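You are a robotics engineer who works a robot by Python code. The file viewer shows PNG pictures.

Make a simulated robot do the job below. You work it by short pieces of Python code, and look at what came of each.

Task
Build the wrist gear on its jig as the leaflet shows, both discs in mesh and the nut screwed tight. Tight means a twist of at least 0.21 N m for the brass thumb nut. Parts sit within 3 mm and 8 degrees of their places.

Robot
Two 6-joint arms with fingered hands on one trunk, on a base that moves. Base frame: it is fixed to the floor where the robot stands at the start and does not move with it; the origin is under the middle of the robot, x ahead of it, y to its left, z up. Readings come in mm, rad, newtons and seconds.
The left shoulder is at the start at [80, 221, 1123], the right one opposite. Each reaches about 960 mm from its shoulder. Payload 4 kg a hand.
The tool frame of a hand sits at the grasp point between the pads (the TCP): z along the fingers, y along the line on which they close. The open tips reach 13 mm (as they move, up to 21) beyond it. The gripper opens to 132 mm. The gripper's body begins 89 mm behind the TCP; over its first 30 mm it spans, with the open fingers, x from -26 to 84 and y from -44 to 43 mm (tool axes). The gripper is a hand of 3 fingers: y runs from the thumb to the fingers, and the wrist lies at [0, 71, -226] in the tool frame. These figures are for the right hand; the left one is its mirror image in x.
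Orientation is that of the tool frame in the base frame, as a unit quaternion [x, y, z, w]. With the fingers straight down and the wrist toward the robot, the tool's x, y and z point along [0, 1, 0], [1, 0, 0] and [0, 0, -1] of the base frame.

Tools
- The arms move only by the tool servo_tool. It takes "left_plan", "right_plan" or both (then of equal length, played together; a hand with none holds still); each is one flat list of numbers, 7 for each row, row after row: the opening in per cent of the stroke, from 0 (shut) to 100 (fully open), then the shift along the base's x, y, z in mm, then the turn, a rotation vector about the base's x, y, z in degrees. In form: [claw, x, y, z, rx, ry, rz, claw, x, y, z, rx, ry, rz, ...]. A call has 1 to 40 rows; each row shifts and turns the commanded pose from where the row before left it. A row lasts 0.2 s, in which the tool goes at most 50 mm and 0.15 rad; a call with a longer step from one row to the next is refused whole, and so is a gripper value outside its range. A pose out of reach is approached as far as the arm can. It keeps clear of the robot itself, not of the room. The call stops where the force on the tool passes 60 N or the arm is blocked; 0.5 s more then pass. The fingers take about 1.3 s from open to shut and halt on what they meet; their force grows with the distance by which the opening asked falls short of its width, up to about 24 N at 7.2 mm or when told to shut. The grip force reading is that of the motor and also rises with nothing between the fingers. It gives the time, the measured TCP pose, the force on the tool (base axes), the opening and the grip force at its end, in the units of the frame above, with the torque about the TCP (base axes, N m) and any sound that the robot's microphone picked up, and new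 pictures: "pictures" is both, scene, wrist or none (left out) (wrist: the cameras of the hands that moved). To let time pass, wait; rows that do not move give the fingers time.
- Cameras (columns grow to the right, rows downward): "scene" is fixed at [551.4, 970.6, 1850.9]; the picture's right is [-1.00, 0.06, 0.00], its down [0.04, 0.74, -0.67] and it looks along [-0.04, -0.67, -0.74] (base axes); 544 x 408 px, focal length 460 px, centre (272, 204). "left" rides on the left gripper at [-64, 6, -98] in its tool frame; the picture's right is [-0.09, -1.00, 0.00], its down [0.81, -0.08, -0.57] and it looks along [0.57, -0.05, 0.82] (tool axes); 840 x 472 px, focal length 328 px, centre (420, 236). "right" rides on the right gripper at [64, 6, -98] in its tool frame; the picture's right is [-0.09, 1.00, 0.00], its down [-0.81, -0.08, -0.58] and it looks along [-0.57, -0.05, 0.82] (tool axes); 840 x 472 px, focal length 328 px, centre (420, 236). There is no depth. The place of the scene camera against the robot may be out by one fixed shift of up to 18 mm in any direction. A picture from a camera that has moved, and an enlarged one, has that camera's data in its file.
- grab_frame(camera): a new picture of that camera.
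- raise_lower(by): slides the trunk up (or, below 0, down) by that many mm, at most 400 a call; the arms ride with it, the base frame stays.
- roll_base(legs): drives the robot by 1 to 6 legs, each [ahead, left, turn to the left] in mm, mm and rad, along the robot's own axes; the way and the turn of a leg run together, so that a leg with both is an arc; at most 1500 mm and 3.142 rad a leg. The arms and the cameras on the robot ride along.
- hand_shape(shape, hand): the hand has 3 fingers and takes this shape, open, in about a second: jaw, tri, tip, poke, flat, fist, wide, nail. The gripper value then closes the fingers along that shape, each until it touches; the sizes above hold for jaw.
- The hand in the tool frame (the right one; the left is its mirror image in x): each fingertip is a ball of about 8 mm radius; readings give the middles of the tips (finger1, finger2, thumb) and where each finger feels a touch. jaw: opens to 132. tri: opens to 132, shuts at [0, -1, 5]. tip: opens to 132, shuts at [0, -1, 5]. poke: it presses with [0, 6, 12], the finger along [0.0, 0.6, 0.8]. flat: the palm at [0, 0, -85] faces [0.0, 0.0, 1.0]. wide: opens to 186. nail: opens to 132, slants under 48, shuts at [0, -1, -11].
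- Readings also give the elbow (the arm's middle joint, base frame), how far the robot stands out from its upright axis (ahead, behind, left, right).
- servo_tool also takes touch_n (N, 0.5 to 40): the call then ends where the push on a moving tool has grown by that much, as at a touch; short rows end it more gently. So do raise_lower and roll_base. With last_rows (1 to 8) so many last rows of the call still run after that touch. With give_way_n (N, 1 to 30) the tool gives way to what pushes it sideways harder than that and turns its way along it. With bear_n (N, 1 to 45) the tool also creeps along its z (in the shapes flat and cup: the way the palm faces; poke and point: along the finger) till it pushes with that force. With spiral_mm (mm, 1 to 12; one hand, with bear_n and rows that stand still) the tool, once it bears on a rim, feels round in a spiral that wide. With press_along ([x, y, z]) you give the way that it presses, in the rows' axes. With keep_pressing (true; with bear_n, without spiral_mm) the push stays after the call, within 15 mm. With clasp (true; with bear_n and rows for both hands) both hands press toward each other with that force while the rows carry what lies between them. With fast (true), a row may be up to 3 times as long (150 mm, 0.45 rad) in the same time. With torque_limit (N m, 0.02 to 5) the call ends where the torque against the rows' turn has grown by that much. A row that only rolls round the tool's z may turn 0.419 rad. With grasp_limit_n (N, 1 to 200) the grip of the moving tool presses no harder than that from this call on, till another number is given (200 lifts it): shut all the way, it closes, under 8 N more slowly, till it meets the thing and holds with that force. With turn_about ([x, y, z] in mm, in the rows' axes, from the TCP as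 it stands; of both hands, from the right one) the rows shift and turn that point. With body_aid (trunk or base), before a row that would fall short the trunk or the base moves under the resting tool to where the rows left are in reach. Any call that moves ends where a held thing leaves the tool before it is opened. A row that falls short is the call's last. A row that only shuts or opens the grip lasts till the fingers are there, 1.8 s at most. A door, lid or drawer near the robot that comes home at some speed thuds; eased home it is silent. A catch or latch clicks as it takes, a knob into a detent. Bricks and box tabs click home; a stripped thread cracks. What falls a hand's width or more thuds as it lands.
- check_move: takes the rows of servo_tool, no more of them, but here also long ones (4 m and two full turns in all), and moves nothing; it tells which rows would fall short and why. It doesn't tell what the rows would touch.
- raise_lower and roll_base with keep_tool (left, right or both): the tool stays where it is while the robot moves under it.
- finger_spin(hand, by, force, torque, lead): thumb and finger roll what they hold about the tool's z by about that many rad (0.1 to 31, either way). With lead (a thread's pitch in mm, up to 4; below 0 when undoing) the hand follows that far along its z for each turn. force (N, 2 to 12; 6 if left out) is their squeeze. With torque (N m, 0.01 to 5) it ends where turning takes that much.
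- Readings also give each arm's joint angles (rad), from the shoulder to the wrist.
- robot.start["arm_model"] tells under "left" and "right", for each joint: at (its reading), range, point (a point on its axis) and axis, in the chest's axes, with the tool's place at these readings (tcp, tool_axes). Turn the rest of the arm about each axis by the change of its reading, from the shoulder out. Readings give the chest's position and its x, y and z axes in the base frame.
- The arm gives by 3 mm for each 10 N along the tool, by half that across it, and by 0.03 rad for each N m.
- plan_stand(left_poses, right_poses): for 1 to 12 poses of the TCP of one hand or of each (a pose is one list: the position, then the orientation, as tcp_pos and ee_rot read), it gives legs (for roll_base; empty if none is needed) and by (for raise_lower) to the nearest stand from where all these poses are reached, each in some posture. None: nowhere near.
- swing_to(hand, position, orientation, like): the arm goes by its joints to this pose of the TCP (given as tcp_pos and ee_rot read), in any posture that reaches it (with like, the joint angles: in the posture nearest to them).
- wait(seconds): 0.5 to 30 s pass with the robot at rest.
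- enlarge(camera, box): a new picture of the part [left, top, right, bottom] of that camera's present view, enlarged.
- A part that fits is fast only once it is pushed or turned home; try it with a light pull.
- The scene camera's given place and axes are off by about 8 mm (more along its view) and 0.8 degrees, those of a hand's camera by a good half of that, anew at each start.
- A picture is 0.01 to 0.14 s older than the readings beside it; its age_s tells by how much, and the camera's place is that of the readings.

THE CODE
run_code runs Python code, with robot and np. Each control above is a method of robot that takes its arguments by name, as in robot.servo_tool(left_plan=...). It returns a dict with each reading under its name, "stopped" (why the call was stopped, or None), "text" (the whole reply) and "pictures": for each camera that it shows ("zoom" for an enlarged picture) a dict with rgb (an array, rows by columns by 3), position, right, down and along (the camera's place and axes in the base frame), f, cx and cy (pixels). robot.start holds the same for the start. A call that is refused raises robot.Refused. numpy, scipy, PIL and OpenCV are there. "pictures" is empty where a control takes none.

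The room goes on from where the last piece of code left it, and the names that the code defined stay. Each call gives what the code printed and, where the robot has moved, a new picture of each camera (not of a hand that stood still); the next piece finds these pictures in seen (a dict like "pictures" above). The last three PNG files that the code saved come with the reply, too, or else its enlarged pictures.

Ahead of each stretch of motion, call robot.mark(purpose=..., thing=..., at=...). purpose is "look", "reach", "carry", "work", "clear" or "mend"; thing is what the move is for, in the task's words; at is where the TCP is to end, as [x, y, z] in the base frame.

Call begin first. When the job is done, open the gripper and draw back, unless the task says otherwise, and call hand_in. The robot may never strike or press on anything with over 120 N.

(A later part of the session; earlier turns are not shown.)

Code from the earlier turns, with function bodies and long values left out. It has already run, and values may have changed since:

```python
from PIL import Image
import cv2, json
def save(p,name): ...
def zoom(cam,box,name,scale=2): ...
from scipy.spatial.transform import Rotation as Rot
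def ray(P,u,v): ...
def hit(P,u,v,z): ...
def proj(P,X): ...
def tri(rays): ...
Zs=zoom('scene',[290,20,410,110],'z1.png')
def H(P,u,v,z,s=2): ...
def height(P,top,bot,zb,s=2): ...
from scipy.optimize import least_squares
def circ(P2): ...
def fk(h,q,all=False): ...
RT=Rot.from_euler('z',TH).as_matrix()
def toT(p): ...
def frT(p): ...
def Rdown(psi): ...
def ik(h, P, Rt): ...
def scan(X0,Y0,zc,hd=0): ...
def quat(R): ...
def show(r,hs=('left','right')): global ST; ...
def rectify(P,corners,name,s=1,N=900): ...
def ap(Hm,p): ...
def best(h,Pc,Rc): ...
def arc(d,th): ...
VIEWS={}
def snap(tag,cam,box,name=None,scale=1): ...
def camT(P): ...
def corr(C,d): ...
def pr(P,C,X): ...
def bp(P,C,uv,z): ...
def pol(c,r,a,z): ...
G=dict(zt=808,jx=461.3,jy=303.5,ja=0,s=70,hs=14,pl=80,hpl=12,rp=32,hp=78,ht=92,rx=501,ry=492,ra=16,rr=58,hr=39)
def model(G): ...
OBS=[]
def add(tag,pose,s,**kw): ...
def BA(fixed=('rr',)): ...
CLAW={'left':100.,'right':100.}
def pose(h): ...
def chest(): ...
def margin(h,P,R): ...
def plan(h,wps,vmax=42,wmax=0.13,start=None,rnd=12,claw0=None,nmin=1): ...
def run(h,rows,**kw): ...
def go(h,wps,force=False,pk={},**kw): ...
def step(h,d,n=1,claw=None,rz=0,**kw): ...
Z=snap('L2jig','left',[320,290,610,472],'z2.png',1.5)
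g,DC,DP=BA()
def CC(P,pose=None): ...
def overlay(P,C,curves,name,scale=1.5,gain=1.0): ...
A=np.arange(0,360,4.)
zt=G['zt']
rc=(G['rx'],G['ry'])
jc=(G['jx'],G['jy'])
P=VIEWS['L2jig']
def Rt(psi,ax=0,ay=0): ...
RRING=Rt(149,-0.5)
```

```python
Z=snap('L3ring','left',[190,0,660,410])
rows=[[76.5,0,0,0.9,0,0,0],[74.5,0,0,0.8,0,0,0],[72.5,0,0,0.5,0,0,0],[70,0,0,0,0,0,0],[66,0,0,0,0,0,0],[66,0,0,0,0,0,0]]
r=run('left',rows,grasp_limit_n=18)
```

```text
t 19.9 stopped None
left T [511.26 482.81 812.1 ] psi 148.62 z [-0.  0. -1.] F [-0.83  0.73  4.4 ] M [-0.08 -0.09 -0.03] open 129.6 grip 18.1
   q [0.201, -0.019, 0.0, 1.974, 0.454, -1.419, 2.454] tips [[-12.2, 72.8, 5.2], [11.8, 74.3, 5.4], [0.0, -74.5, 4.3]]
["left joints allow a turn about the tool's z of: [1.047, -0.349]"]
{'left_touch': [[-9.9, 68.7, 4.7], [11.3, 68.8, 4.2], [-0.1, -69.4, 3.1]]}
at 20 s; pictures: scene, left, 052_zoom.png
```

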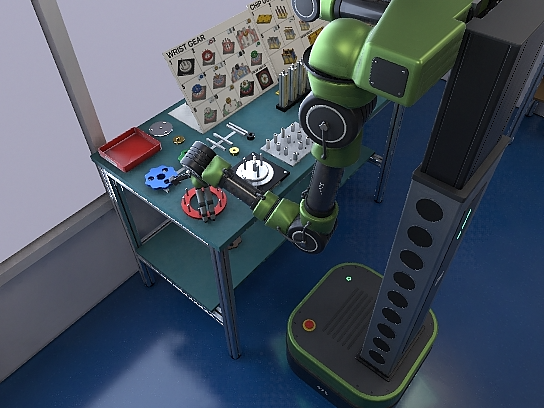

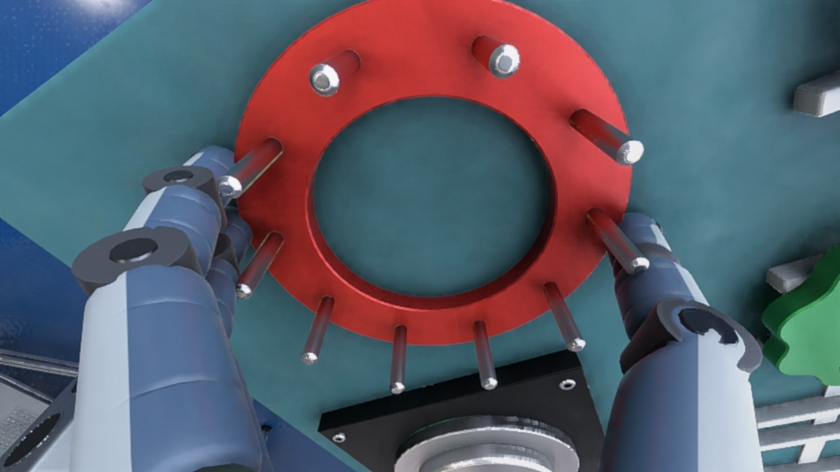

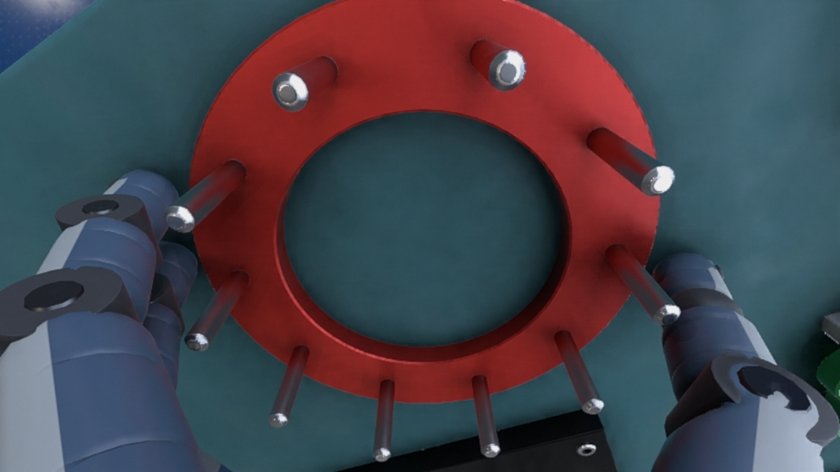

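```python
Zg=snap('L4ring','left',[190,0,660,410])
robot.mark(purpose='carry',thing='red ring',at=frT([465,296,831]).tolist())
r=run('left',[[66,0,0,d,0,0,0] for d in [3,5,7,7]])
Z=snap('L5ring','left',[190,0,660,410],'z1.png',1.5)
```

```text
t 21.5 stopped stopped in row 4 (left hand): the held thing left the tool; the commanded pose is now the measured one
left T [509.86 483.13 830.8 ] psi 148.62 z [-0.01  0.01 -1.  ] F [-0.29 -0.13 -0.2 ] M [ 0.01 -0.01  0.  ] open 122.8 grip 0.0
   q [0.201, -0.002, 0.0, 2.014, 0.447, -1.475, 2.48] tips [[-12.1, 69.0, 6.2], [11.5, 71.0, 4.7], [0.0, -70.7, 3.4]]
["left joints allow a turn about the tool's z of: [0.873, -0.349]", 'stopped in row 4 (left hand): the held thing left the tool; the commanded pose is now the measured one']
{'left_touch': [None, None, [-8.7, -69.2, -6.2]]}
at 21 s; pictures: scene, left, z1.png
```

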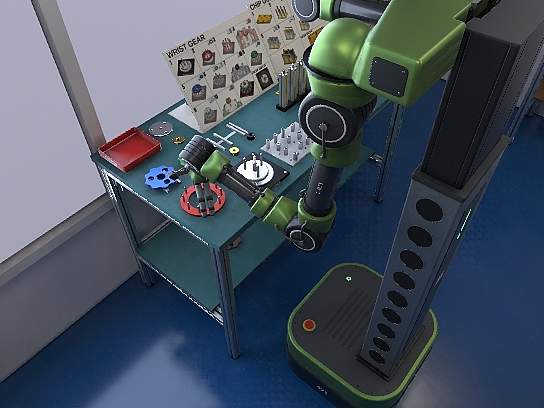

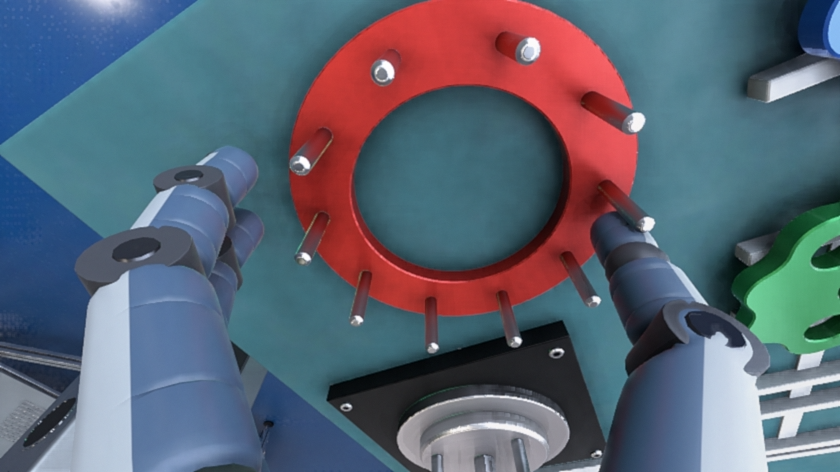

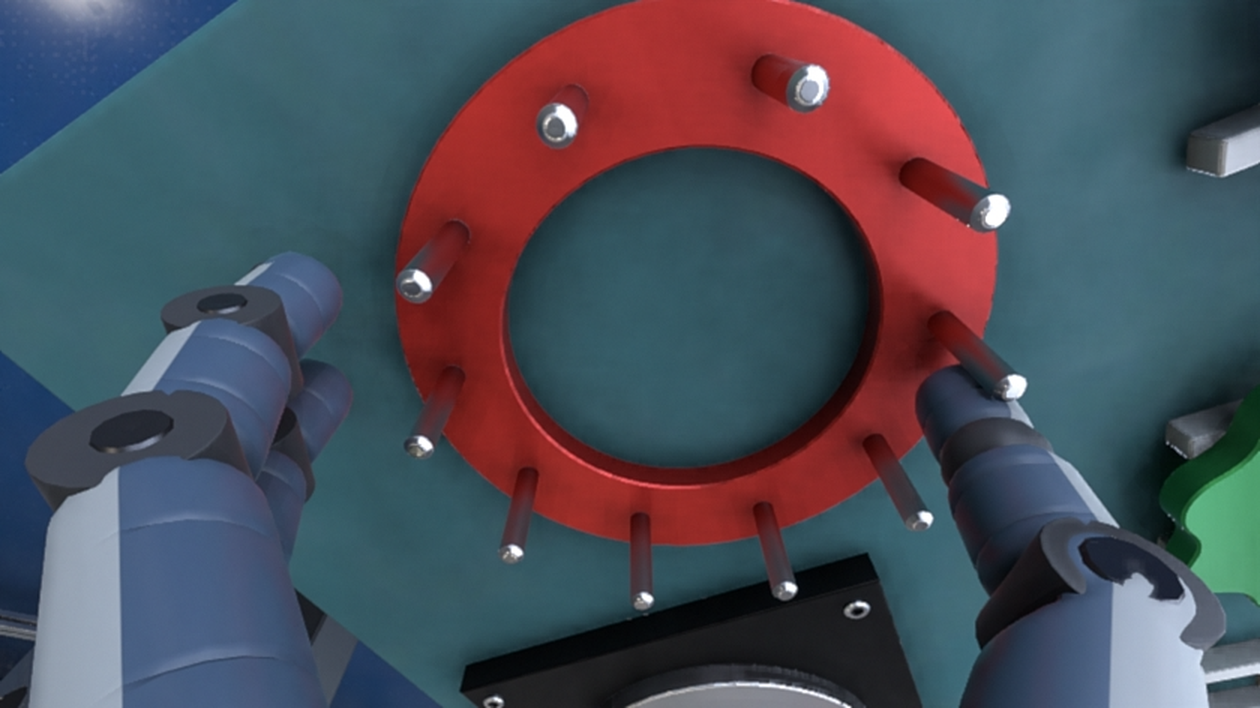

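```python
def sv(P,name,scale=1.5,gain=1.0,crop=None):
    a=np.clip(P['rgb'].astype(float)*gain,0,255).astype(np.uint8)
    if crop: a=a[crop[1]:crop[3],crop[0]:crop[2]]
    Image.fromarray(cv2.resize(a,None,fx=scale,fy=scale,interpolation=cv2.INTER_CUBIC)).save(name)
sv(VIEWS['L4ring'],'z1.png',1.5,1.2); sv(VIEWS['L3ring'],'z2.png',1.5,1.2)
Z=snap('S5','scene',[170,150,250,225],'z3.png',2)
```

```text
at 21 s; pictures: z1.png, z2.png, z3.png
```

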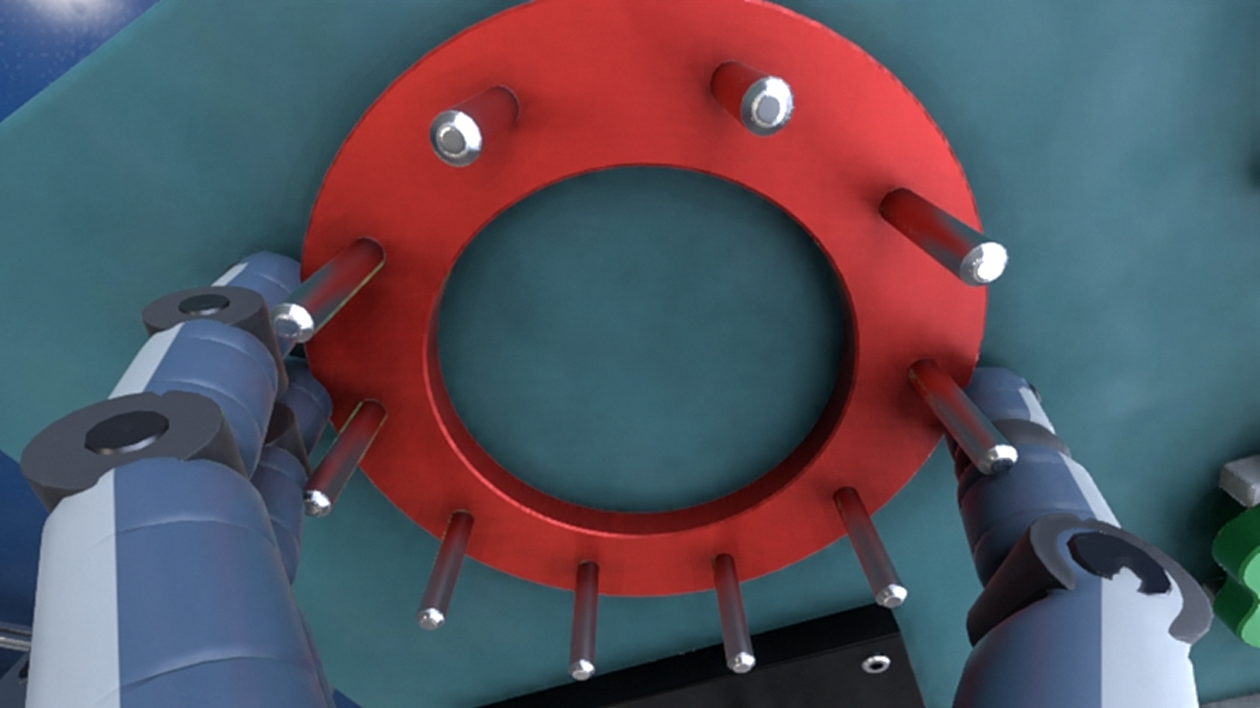

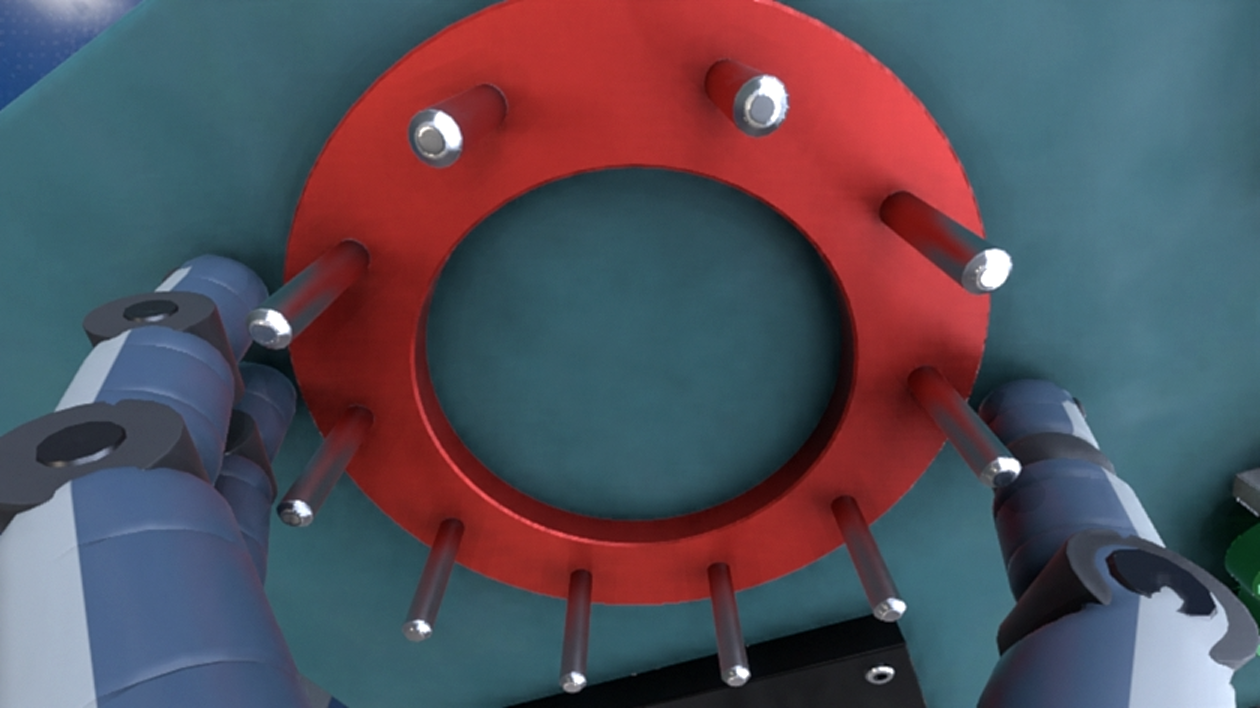

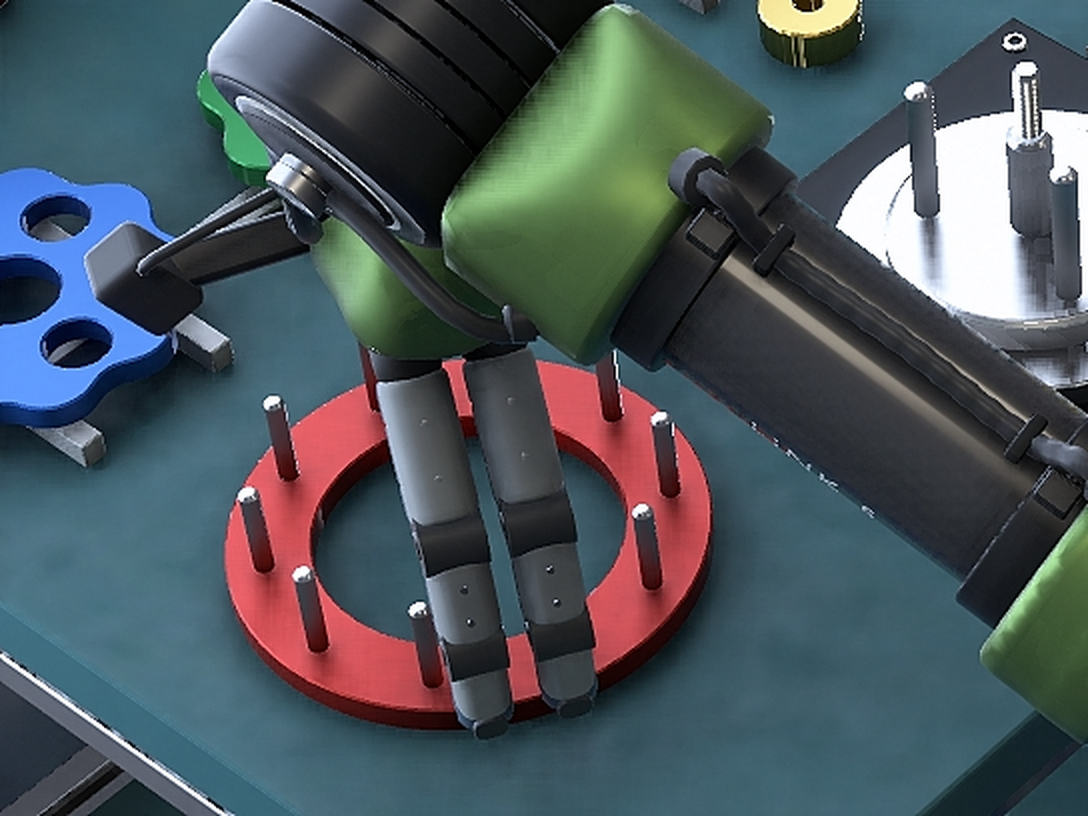

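```python
robot.mark(purpose='mend',thing='red ring',at=frT([521,476,856]).tolist())
r=go('left',[([512,482,843],None,71),([521,476,856],Rdown(149),71)],pk=dict(vmax=14),pictures='none',grasp_limit_n=200)
r=robot.hand_shape(shape='tip',hand='left'); show(r,('left',)); CLAW['left']=100
```

```text
t 22.8 stopped None
left T [521.46 475.39 855.4 ] psi 148.96 z [-0. -0. -1.] F [ 0.86  0.4  -0.1 ] M [ 0.01  0.01 -0.03] open 132.3 grip 0.0
   q [0.178, 0.042, 0.0, 2.04, 0.436, -1.52, 2.536] tips [[-12.3, 73.2, 5.5], [12.1, 73.8, 5.5], [-0.2, -75.6, 4.0]]
["left joints allow a turn about the tool's z of: [0.873, -0.349]"]
t 23.7 stopped None
left T [521.54 475.6  855.4 ] psi 148.96 z [-0. -0. -1.] F [0.64 0.19 0.  ] M [ 0.02  0.01 -0.01] open 131.7 grip 0.1
   q [0.178, 0.042, 0.0, 2.04, 0.436, -1.52, 2.536] tips [[-12.3, 73.2, 5.5], [12.1, 73.8, 5.5], [-0.2, -75.6, 4.0]]
at 24 s; pictures: scene, left
```

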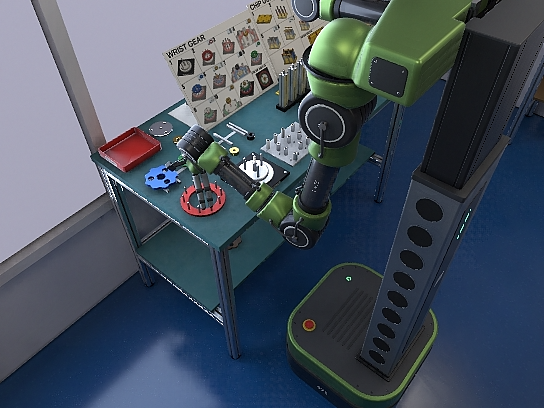

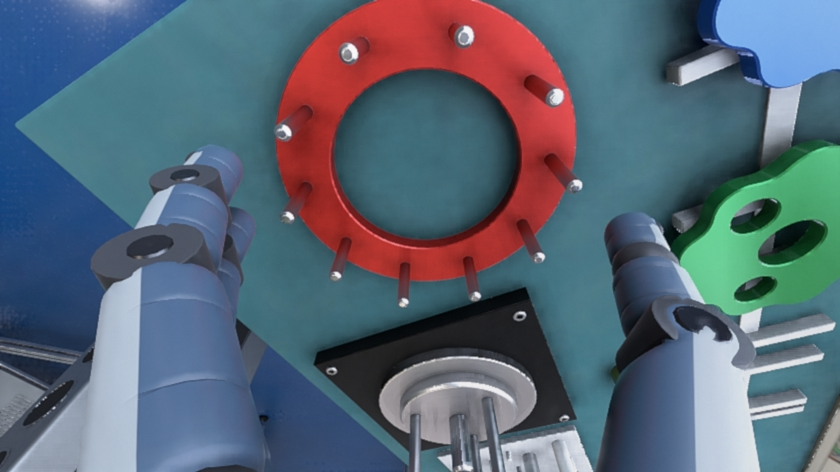

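```python
G['zt']
def bpl(P,C,uv,p0,n):
    uv=np.atleast_2d(uv).astype(float); d=np.c_[(uv[:,0]-P['cx'])/P['f'],(uv[:,1]-P['cy'])/P['f'],np.ones(len(uv))]@C[1].T
    return C[0]+d*(((p0-C[0])@n)/(d@n))[:,None]
def planeview(P,C,p0,ex,ey,rng,res=6,name=None,gain=1.3,grid=10):
    xs=np.arange(rng[0],rng[1],1/res); ys=np.arange(rng[2],rng[3],1/res); X,Y=np.meshgrid(xs,ys)
    W=p0+X[...,None]*ex+Y[...,None]*ey; uv=(pr(P,C,W.reshape(-1,3))-0.5).reshape(*X.shape,2).astype(np.float32)
    im=cv2.remap(P['rgb'],uv[...,0],uv[...,1],cv2.INTER_CUBIC); raw=im.copy(); im=np.clip(im*float(gain),0,255).astype(np.uint8)
    if grid:
        o=im.copy()
        for x in range(int(np.ceil(rng[0]/grid))*grid,int(rng[1]),grid):
            u=int(round((x-rng[0])*res)); cv2.line(o,(u,0),(u,im.shape[0]),(255,255,0),1); cv2.putText(im,str(x),(u+2,12),0,0.4,(255,255,0),1); cv2.putText(o,str(x),(u+2,12),0,0.4,(255,255,0),1)
        for y in range(int(np.ceil(rng[2]/grid))*grid,int(rng[3]),grid):
            v=int(round((y-rng[2])*res)); cv2.line(o,(0,v),(im.shape[1],v),(255,255,0),1); cv2.putText(im,str(y),(2,v-2),0,0.4,(255,255,0),1); cv2.putText(o,str(y),(2,v-2),0,0.4,(255,255,0),1)
        im=cv2.addWeighted(im,0.72,o,0.28,0)
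    if name: Image.fromarray(im).save(name)
    return raw
Zs['cam']='scene'; p0=toT([260.7,-219.6,1171.0]); R=RT.T@Rot.from_quat([0.707,0.707,0,0]).as_matrix()
planeview(Zs,CC(Zs),p0,R[:,1],R[:,2],[-100,100,-110,30],5,'z1.png')
P=VIEWS['L4ring']; p0=toT(P['tcp']); R=RT.T@P['R']
planeview(P,CC(P),p0,R[:,1],R[:,2],[-100,100,-70,30],6,'z2.png')
```

```text
at 24 s; pictures: z1.png, z2.png
```

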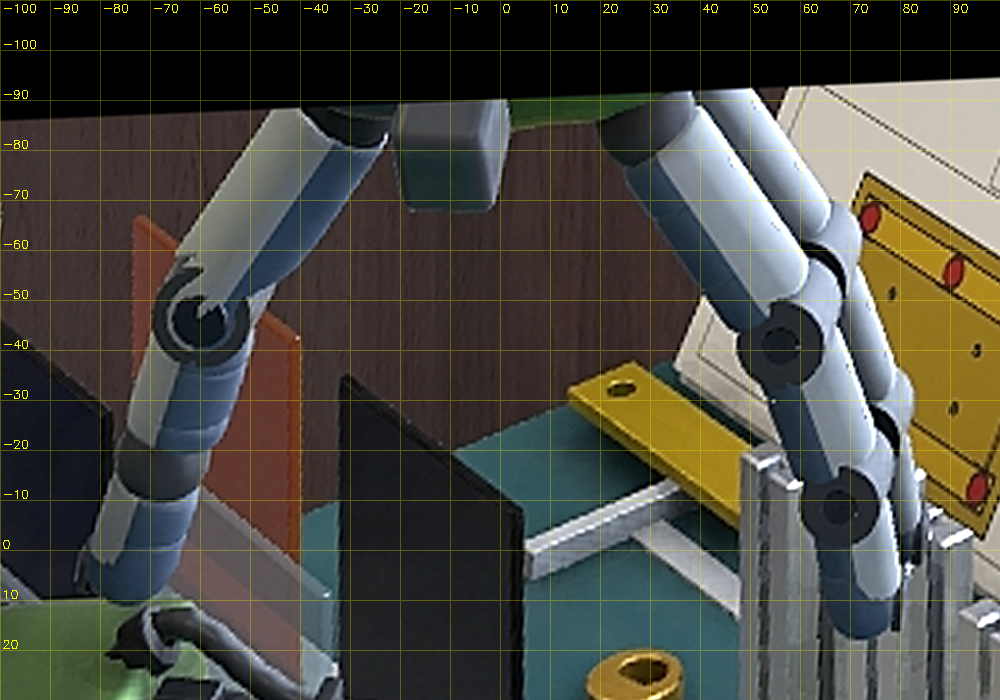

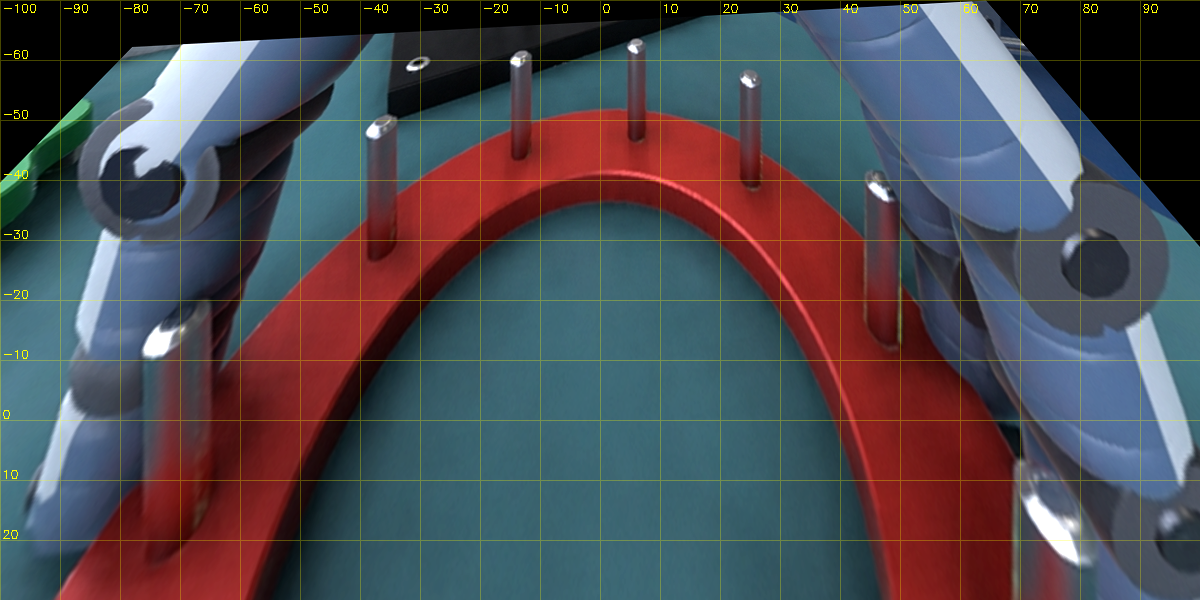

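```python
Z=snap('L6ring','left',[250,0,600,330],'z1.png',1.5)
Z=snap('L6jig','left',[300,280,600,472],'z2.png',1.5)
```

```text
at 24 s; pictures: z1.png, z2.png
```

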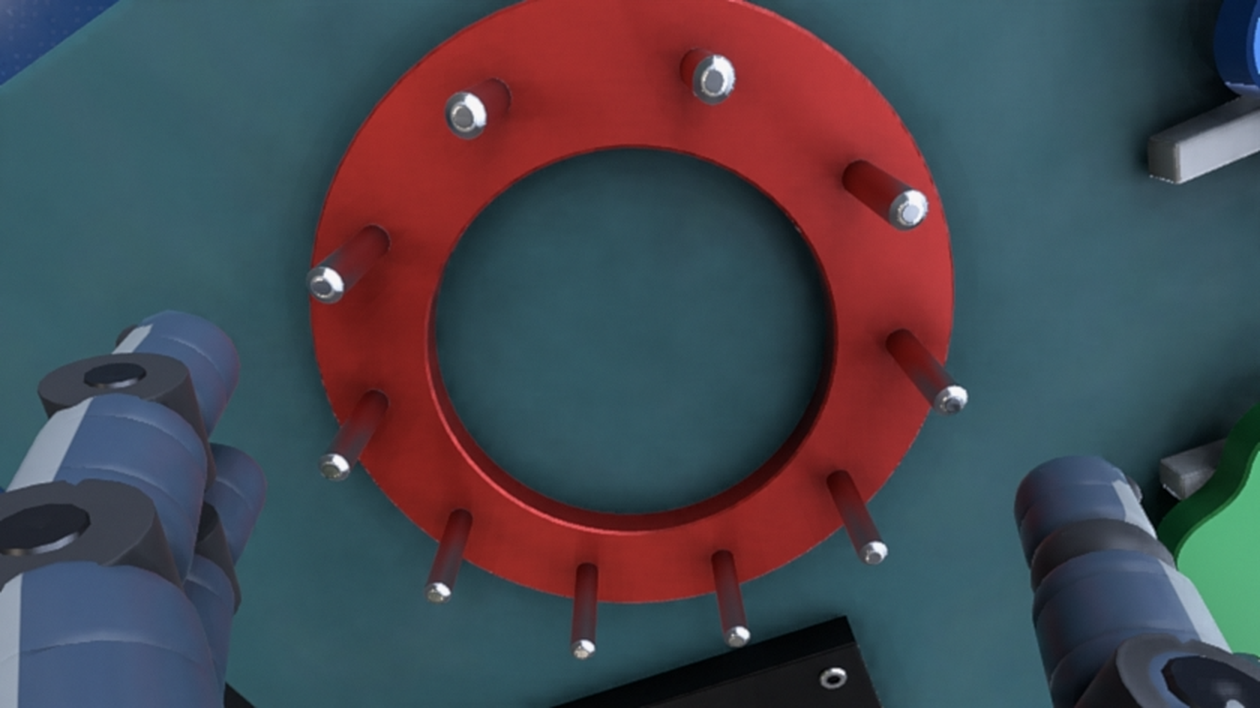

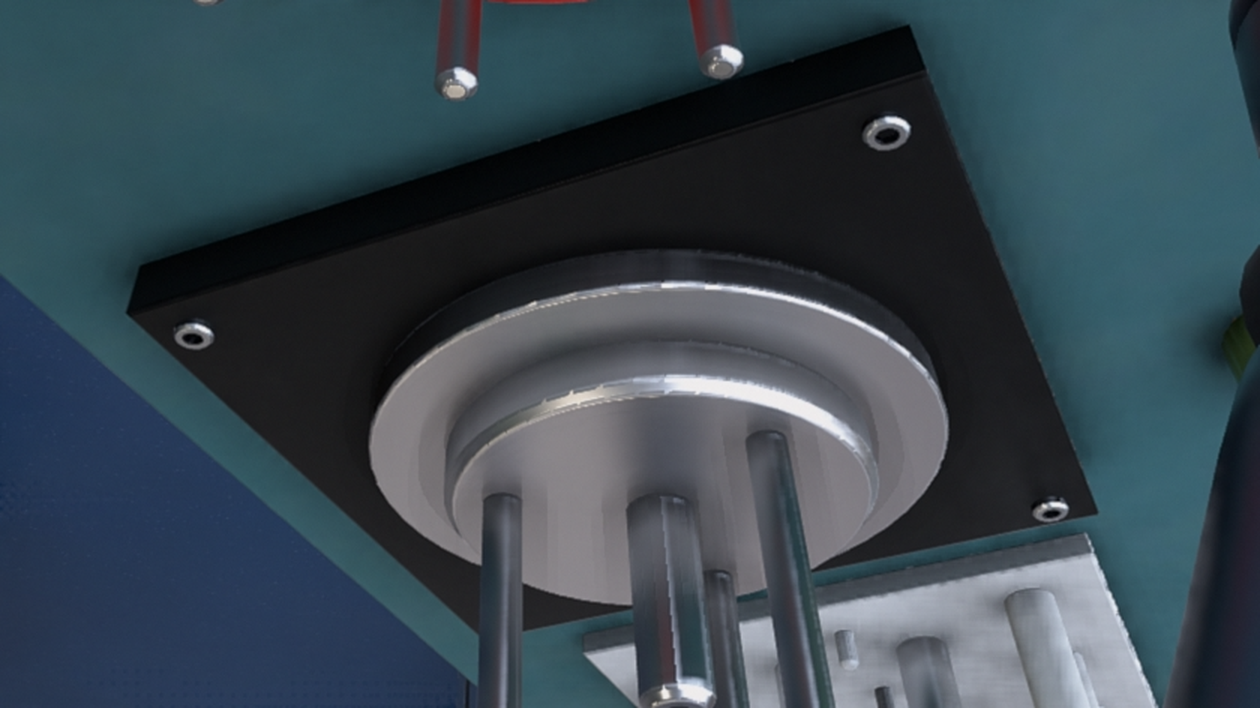

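```python
def off(h):
    return np.mean([P['R'].T@(P['position']-P['tcp']) for P in {tuple(P['position']):P for P in VIEWS.values() if P['cam']==h}.values()],0)
def camT(P):
    Rm=np.array([P['right'],P['down'],P['along']],float).T; U,_,Vt=np.linalg.svd(Rm); p=np.array(P['position'],float)
    if 'tcp' in P and P['cam'] in OFF: p=0.5*(p+P['tcp']+P['R']@OFF[P['cam']])
    return toT(p),RT.T@(U@Vt)
OFF={'left':off('left')}; print(OFF,[ (t,(P['R'].T@(P['position']-P['tcp'])).round(1).tolist()) for t,P in VIEWS.items() if t.endswith('ring') and P['cam']=='left'])
G.update(rx2=521,ry2=476,ra2=16,rx4=511,ry4=482,ra4=15)
_model0=model
def model(G):
    M=_model0(G)
    for s in '24': M['rpin'+s]=pol((G['rx'+s],G['ry'+s]),G['rr'],np.arange(10)*36+G['ra'+s],G['zt']+G['hr'])
    return M
def add(tag,pose,s,**kw):
    P=VIEWS[tag]; M=model(G); C=CC(P)
    for k,pts in kw.items():
        pts=np.array(pts,float)/s; pp=pr(P,C,M[k])
        for p in pts: OBS.append((tag,pose,k,int(np.argmin(np.linalg.norm(pp-p,axis=1))),p))
        print(tag,k,[(o[3],*(o[4]-pp[o[3]]).round(0).tolist()) for o in OBS[-len(pts):]])
add('L6ring','L6',1.5,rpin2=[(462,117),(714,79),(910,211),(954,402),(875,553),(738,637),(583,651),(437,594),(332,468),(323,286)])
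add('L6jig','L6',1.5,rpin2=[(455,90),(723,67)],screw=[(194,336),(887,134),(1050,510)],ctop=[(126,315),(929,73),(1097,514)],cbot=[(139,267),(909,25)])
add('L3ring','L3',1.5,rpin=[(431,141),(763,108),(994,274),(1002,475),(891,611),(737,680),(573,686),(416,633),(294,516),(264,331)])
add('L3ring','L3',1.5,screw=[(880,675)])
add('L4ring','L4',1.5,rpin4=[(452,141),(768,108),(989,264),(1000,463),(892,599),(742,665),(582,673),(429,621),(316,505)],screw=[(876,664)])
PRI=[lambda g:[(g['zt']-799.2)/0.5]]
P=VIEWS['L4ring']; c4=toT(P['tcp']+P['R']@[0.2,0.1,4]); PRI.append(lambda g:[(g['rx4']-c4[0])/0.8,(g['ry4']-c4[1])/0.8])
def BA(fixed=('rr',),quiet=False):
    keys=[k for k in G if k not in fixed]; poses=sorted({o[1] for o in OBS}); cams=['left','right','scene']
    x0=np.r_[[G[k] for k in keys],np.concatenate([DC[c] for c in cams]),np.concatenate([DP.get(p,np.zeros(6)) for p in poses])]; n=len(keys)
    grp={}
    for tag,pose,k,i,p in OBS: grp.setdefault((tag,pose,k),[]).append((i,p))
    grp={k:(np.array([a for a,b in v]),np.array([b for a,b in v])) for k,v in grp.items()}
    Cs={t:camT(VIEWS[t]) for t in {o[0] for o in OBS}}
    def unpack(x): return {**G,**dict(zip(keys,x[:n]))},dict(zip(cams,x[n:n+18].reshape(3,6))),dict(zip(poses,x[n+18:].reshape(-1,6)))
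    def f(x):
        g,dc,dp=unpack(x); M=model(g); res=[]; cc={}
        for (tag,pose,k),(I,pp) in grp.items():
            P=VIEWS[tag]
            if tag not in cc: cc[tag]=corr(corr(Cs[tag],dc[P['cam']]),dp[pose])
            res.append(((pr(P,cc[tag],M[k][I])-pp)/(1.2 if k in('screw','ctop','cbot') else 0.7)).ravel())
        for c in cams: res.append(dc[c]/(np.r_[[12]*3,[.012]*3] if c=='scene' else np.r_[[3]*3,[.006]*3]))
        for p in poses: res.append(dp[p]/(np.r_[[.01]*3,[1e-5]*3] if p[0]=='S' else np.r_[[.4]*3,[.0015]*3]))
        for fn in PRI: res.append(np.array(fn(g)))
        return np.concatenate(res)
    s=least_squares(f,x0,loss='soft_l1',x_scale='jac',max_nfev=40); g,dc,dp=unpack(s.x); sd=np.sqrt(np.diag(np.linalg.pinv(s.jac.T@s.jac)))
    print('rms %.2f'%np.sqrt(np.mean(s.fun[:2*len(OBS)]**2)),' '.join('%s=%.2f(%.2f)'%(k,g[k],sd[i]) for i,k in enumerate(keys)))
    for j,c in enumerate(cams): print(c,dc[c][:3],np.degrees(dc[c][3:]),'sd',sd[n+6*j:n+6*j+3])
    if not quiet:
        for c in dp: print(c,dp[c][:3],np.degrees(dp[c][3:]))
    return g,dc,dp
g,DC,DP=BA(); G.update(g)
```

```text
{'left': array([-63.63,   6.45, -99.1 ])} [('L0ring', [-64.2, 6.8, -99.1]), ('L1ring', [-65.1, 7.0, -100.2]), ('L2ring', [-64.4, 8.3, -98.1]), ('L3ring', [-62.8, 6.2, -99.9]), ('L4ring', [-63.3, 6.1, -99.0]), ('L5ring', [-62.5, 4.4, -98.3]), ('L6ring', [-63.1, 6.4, -99.1])]
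L6ring rpin2 [(2, 1.0, 8.0), (1, -1.0, 2.0), (0, 2.0, -3.0), (9, 6.0, -4.0), (8, 8.0, -4.0), (7, 9.0, -2.0), (6, 9.0, 1.0), (5, 10.0, 2.0), (4, 8.0, 5.0), (3, 6.0, 8.0)]
L6jig rpin2 [(6, 15.0, 4.0), (7, 15.0, 0.0)]
L6jig screw [(1, 3.0, 2.0), (0, 1.0, 3.0), (3, 0.0, 1.0)]
L6jig ctop [(1, 3.0, 3.0), (0, 3.0, 4.0), (3, -0.0, 3.0)]
L6jig cbot [(1, 2.0, 2.0), (0, 1.0, 3.0)]
L3ring rpin [(2, 7.0, 11.0), (1, 3.0, 12.0), (0, 1.0, 7.0), (9, -2.0, 3.0), (8, -0.0, 0.0), (7, 2.0, 2.0), (6, 3.0, 2.0), (5, 4.0, 1.0), (4, 8.0, 2.0), (3, 8.0, 5.0)]
L3ring screw [(0, 0.0, 1.0)]
L4ring rpin4 [(2, 9.0, 6.0), (1, 9.0, 5.0), (0, 10.0, 1.0), (9, 7.0, 2.0), (8, 6.0, 2.0), (7, 6.0, 1.0), (6, 7.0, 2.0), (5, 7.0, 2.0), (4, 11.0, 2.0)]
L4ring screw [(0, 1.0, 1.0)]
rms 0.82 zt=799.27(0.50) jx=463.48(0.64) jy=295.89(0.77) ja=-0.42(0.16) s=70.14(0.12) hs=12.62(0.25) pl=79.90(0.12) hpl=10.86(0.26) rp=31.93(0.10) hp=76.86(0.27) ht=88.59(0.30) rx=509.58(0.79) ry=482.60(0.85) ra=15.18(0.15) hr=37.79(0.33) rx2=520.84(0.81) ry2=476.52(0.87) ra2=17.66(0.18) rx4=510.96(0.74) ry4=482.11(0.83) ra4=15.32(0.19)
left [-2.6  -2.09  2.06] [ 0.34 -0.27 -0.21] sd [0.99 0.69 0.73]
right [-0. -0.  0.] [ 0. -0.  0.] sd [3. 3. 3.]
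scene [1.55 9.   1.6 ] [0.22 0.02 0.84] sd [3.89 3.52 2.21]
L0 [ 0.13  0.09 -0.02] [-0.02  0.06 -0.03]
L1 [0.27 0.03 0.74] [0.05 0.01 0.01]
L2 [-0.2   0.32  0.11] [-0.03 -0.04  0.05]
L3 [-0.11 -0.23 -0.72] [-0.02 -0.    0.01]
L4 [-0.06 -0.18  0.19] [ 0.   -0.05 -0.02]
L6 [-0.04 -0.04 -0.27] [ 0.04  0.01 -0.03]
S [0. 0. 0.] [0. 0. 0.]
at 24 s; pictures: none, as the robot has not moved
```

```python
robot.mark(purpose='mend',thing='red ring',at=frT([521,476.3,810]).tolist())
r=robot.hand_shape(shape='wide',hand='left'); ST=r; CLAW['left']=100
RRING=Rt(143.7,-0.5)
r=go('left',[([521.1,476.3,835],RRING,79,14),([521.1,476.3,812],None,78,12)],pictures='none')
r=step('left',[0,0,-8],8,touch_n=2.5,pictures='none')
rows=[[76,0,0,0.9,0,0,0],[74.5,0,0,0.7,0,0,0],[73,0,0,0.4,0,0,0],[71,0,0,0,0,0,0],[69,0,0,0,0,0,0],[69,0,0,0,0,0,0]]
r=run('left',rows,grasp_limit_n=9)
```

```text
t 26.3 stopped None
left T [520.76 475.69 812.3 ] psi 143.89 z [ 0.  0. -1.] F [-0.14  0.    0.8 ] M [0.01 0.02 0.01] open 147.3 grip 0.0
   q [0.19, 0.014, 0.0, 1.939, 0.49, -1.443, 2.391] tips [[-12.3, 82.4, 1.6], [12.1, 80.4, 1.1], [0.1, -81.5, -0.1]]
["left joints allow a turn about the tool's z of: [0.873, -0.524]"]
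t 28.2 stopped stopped in row 7 (left hand): the force on the tool changed by as much as was asked; the commanded pose now lies on the row's line, as far along as the tool got
left T [521.68 475.59 808.7 ] psi 143.89 z [ 0.  0. -1.] F [0.79 0.33 1.8 ] M [ 0.    0.01 -0.02] open 148.0 grip 0.0
   q [0.192, 0.01, 0.0, 1.932, 0.49, -1.435, 2.386] tips [[-12.3, 81.1, 0.9], [12.1, 80.4, 1.1], [-0.1, -82.5, 0.0]]
["left joints allow a turn about the tool's z of: [0.873, -0.524]", "stopped in row 7 (left hand): the force on the tool changed by as much as was asked; the commanded pose now lies on the row's line, as far along as the tool got"]
{'left_touch': [None, [11.2, 81.1, 9.7], [0.4, -82.1, 8.7]]}
t 29.9 stopped None
left T [521.82 475.59 812.2 ] psi 143.89 z [ 0.  0. -1.] F [0.43 0.27 3.9 ] M [-0.11 -0.16  0.  ] open 133.0 grip 8.9
   q [0.188, 0.012, 0.0, 1.937, 0.489, -1.438, 2.389] tips [[-11.8, 76.0, 4.1], [11.3, 77.0, 3.5], [0.3, -74.2, 3.6]]
["left joints allow a turn about the tool's z of: [0.873, -0.524]"]
{'left_touch': [[-10.7, 71.4, 3.7], [10.6, 70.8, 3.4], [0.7, -67.8, 5.0]]}
at 30 s; pictures: scene, left
```

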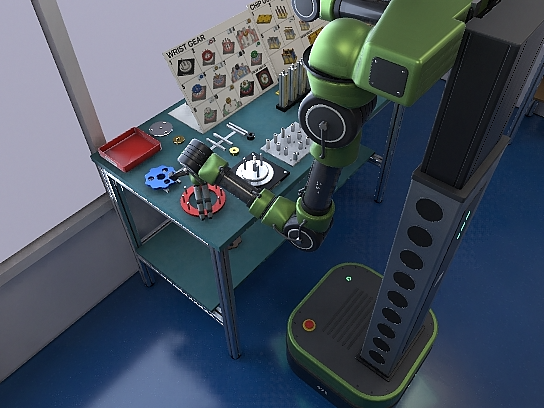

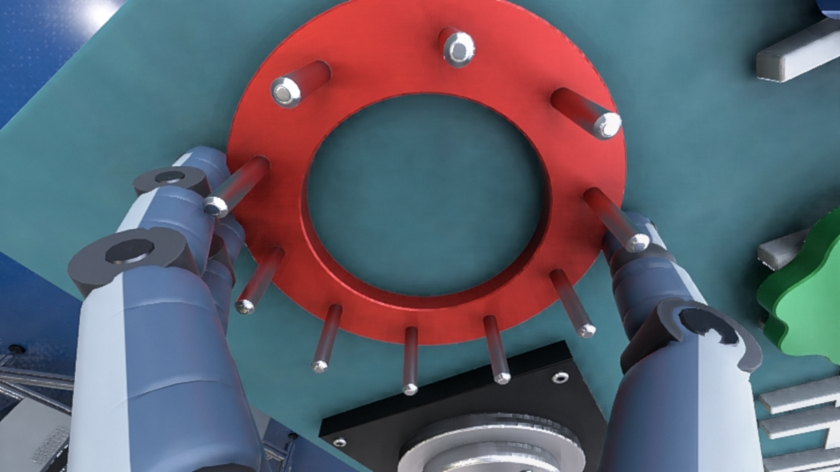

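```python
Z=snap('L7ring','left',[190,0,660,410])
r=step('left',[0,0,4.5],4)
Z=snap('L8ring','left',[190,0,660,410],'z1.png',1.5)
sv(VIEWS['L7ring'],'z0.png')
```

```text
t 31.2 stopped None
left T [521.5 476.8 812.8] psi 143.89 z [-0.    0.01 -1.  ] F [ 0.58  0.41 -2.6 ] M [-0.02 -0.05  0.02] open 133.0 grip 9.6
   q [0.188, 0.014, 0.0, 1.944, 0.485, -1.45, 2.395] tips [[-11.8, 76.0, 4.1], [11.2, 76.1, 4.4], [-0.2, -72.8, 4.4]]
["left joints allow a turn about the tool's z of: [0.873, -0.524]"]
{'left_touch': [[-10.0, 70.2, 3.0], [11.4, 70.3, 2.2], [-0.3, -67.0, 5.0]]}
at 31 s; pictures: scene, z1.png, z0.png
```

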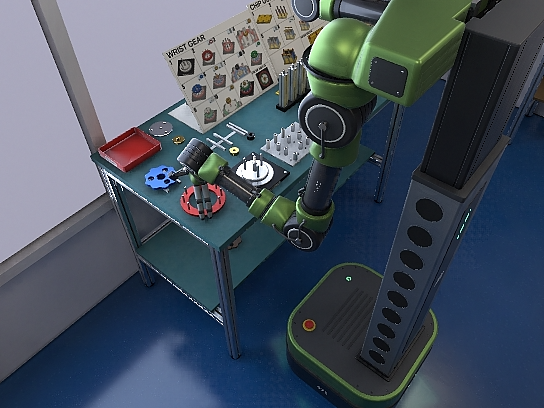

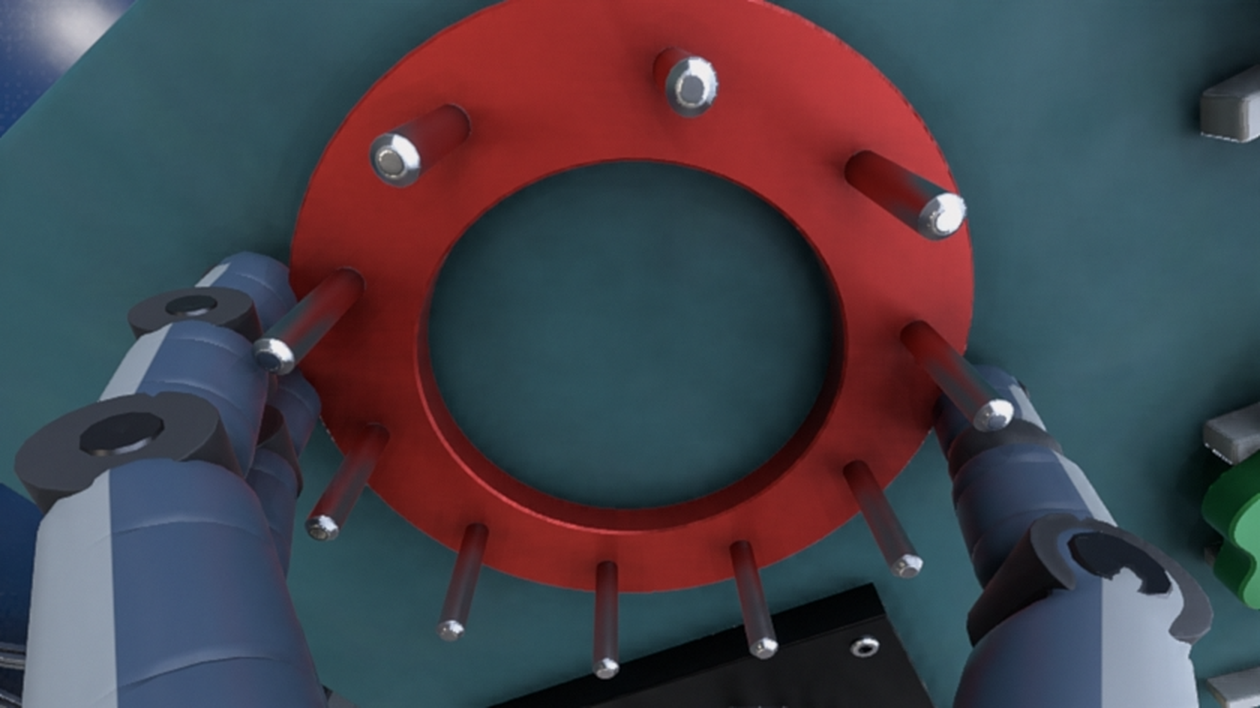

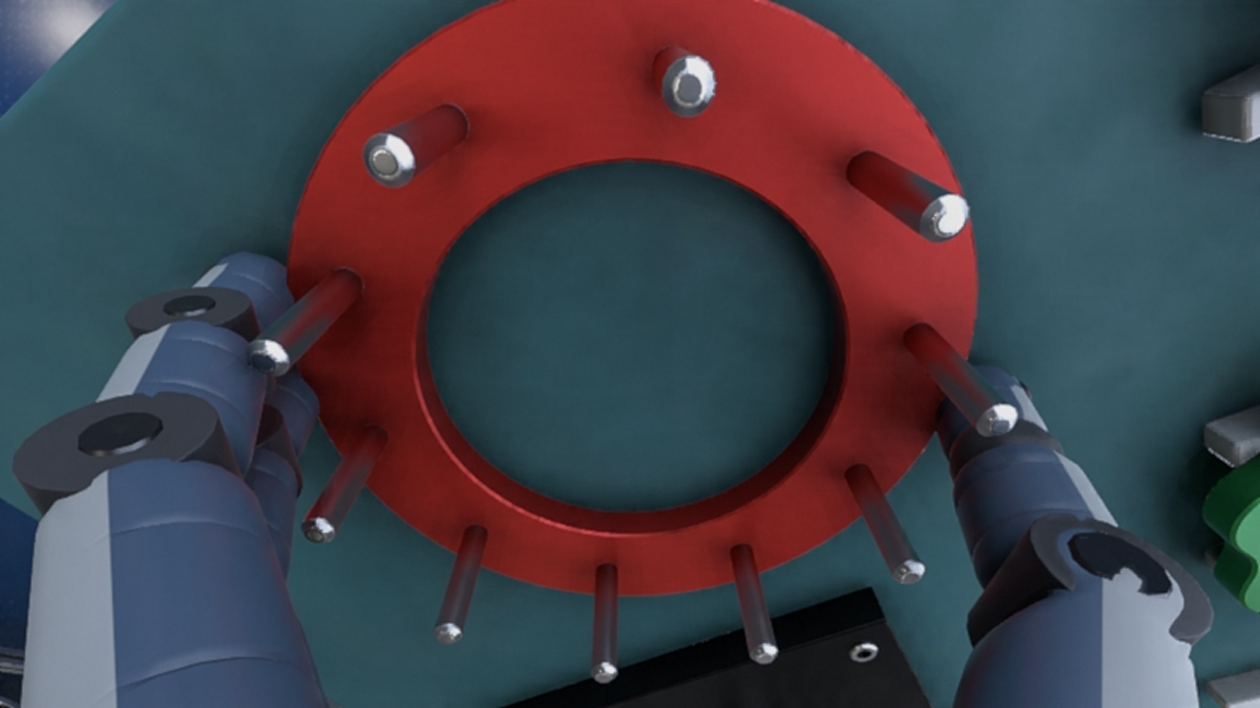

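```python
r=run('left',[[69,0,0,1,0,0,0]]*3+[[69,0,0,0,0,0,0]]*3)
Z=snap('L9ring','left',[190,0,660,410],'z1.png',1.5)
```

```text
t 33.0 stopped None
left T [522.25 475.72 817.3 ] psi 144.00 z [ 0.  0. -1.] F [0.36 0.2  1.9 ] M [-0.15 -0.23  0.01] open 129.4 grip 6.2
   q [0.192, 0.016, 0.0, 1.953, 0.49, -1.454, 2.396] tips [[-12.5, 75.6, 4.1], [12.3, 74.9, 4.0], [-0.3, -71.7, 4.1]]
["left joints allow a turn about the tool's z of: [0.873, -0.524]"]
{'left_touch': [[-10.1, 68.8, 4.1], [11.5, 68.3, 4.1], [-0.3, -67.3, 9.1]]}
at 33 s; pictures: scene, left, z1.png
```

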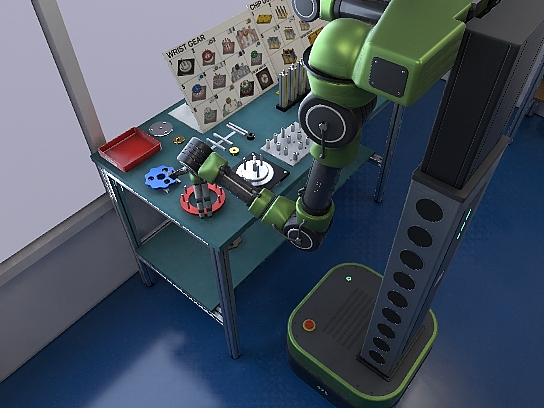

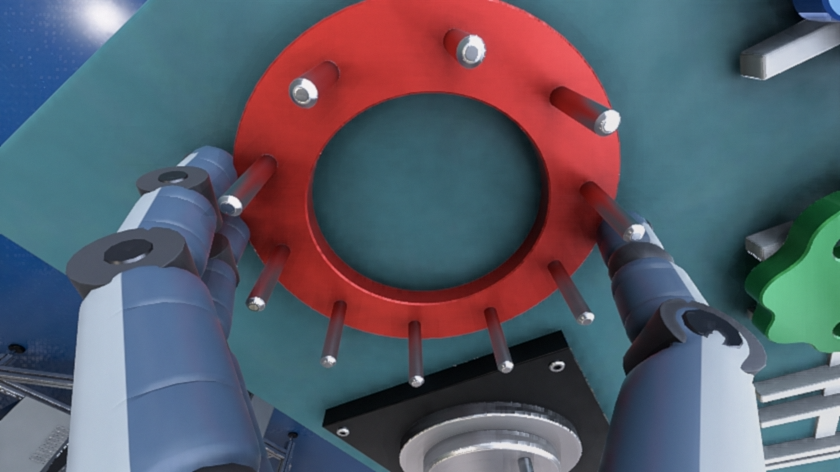

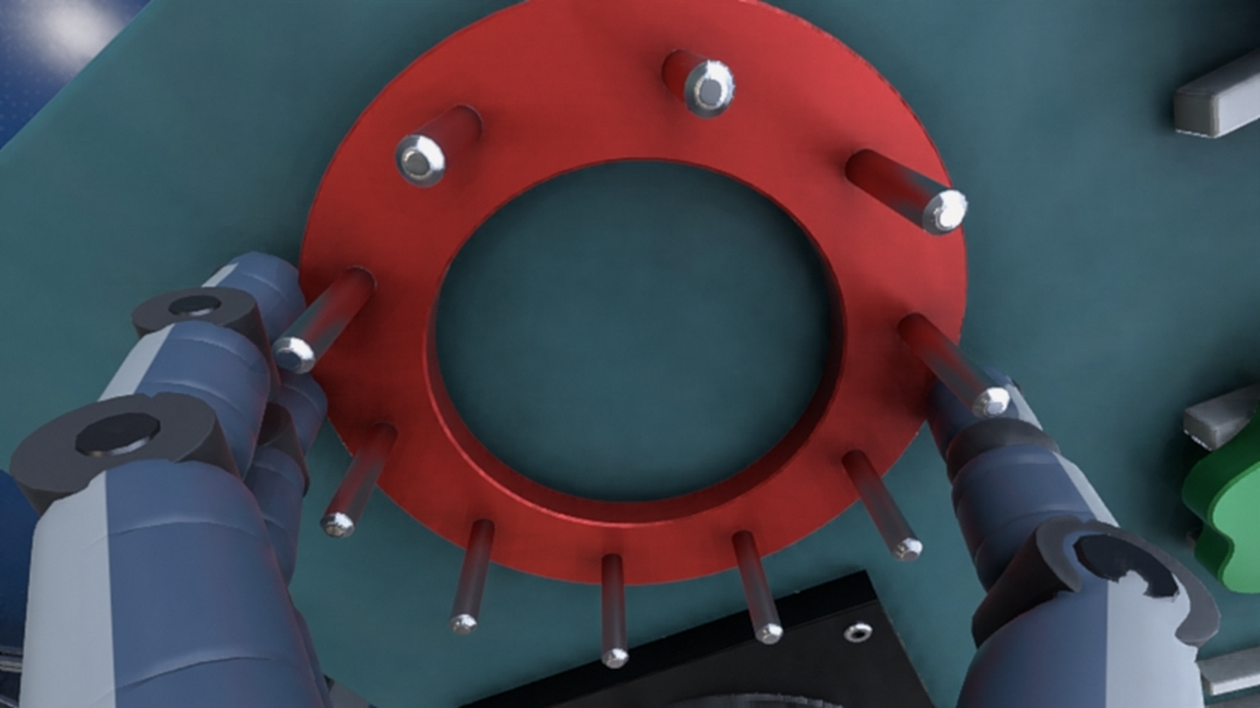

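```python
r=robot.wait(seconds=2); show(r,('left',))
Z=snap('L10ring','left',[190,0,660,410],'z1.png',1.5)
```

```text
t 35.0 stopped None
left T [522.52 475.43 817.3 ] psi 143.89 z [-0.    0.01 -1.  ] F [1.01 0.82 2.  ] M [-0.09 -0.07  0.02] open 129.0 grip 1.4
   q [0.188, 0.017, 0.0, 1.953, 0.485, -1.457, 2.4] tips [[-11.6, 74.9, 5.0], [12.1, 74.7, 5.1], [-0.3, -71.7, 4.1]]
{'left_touch': [None, [10.4, 70.0, 9.5], [0.3, -67.5, 8.9]]}
at 35 s; pictures: scene, z1.png
```

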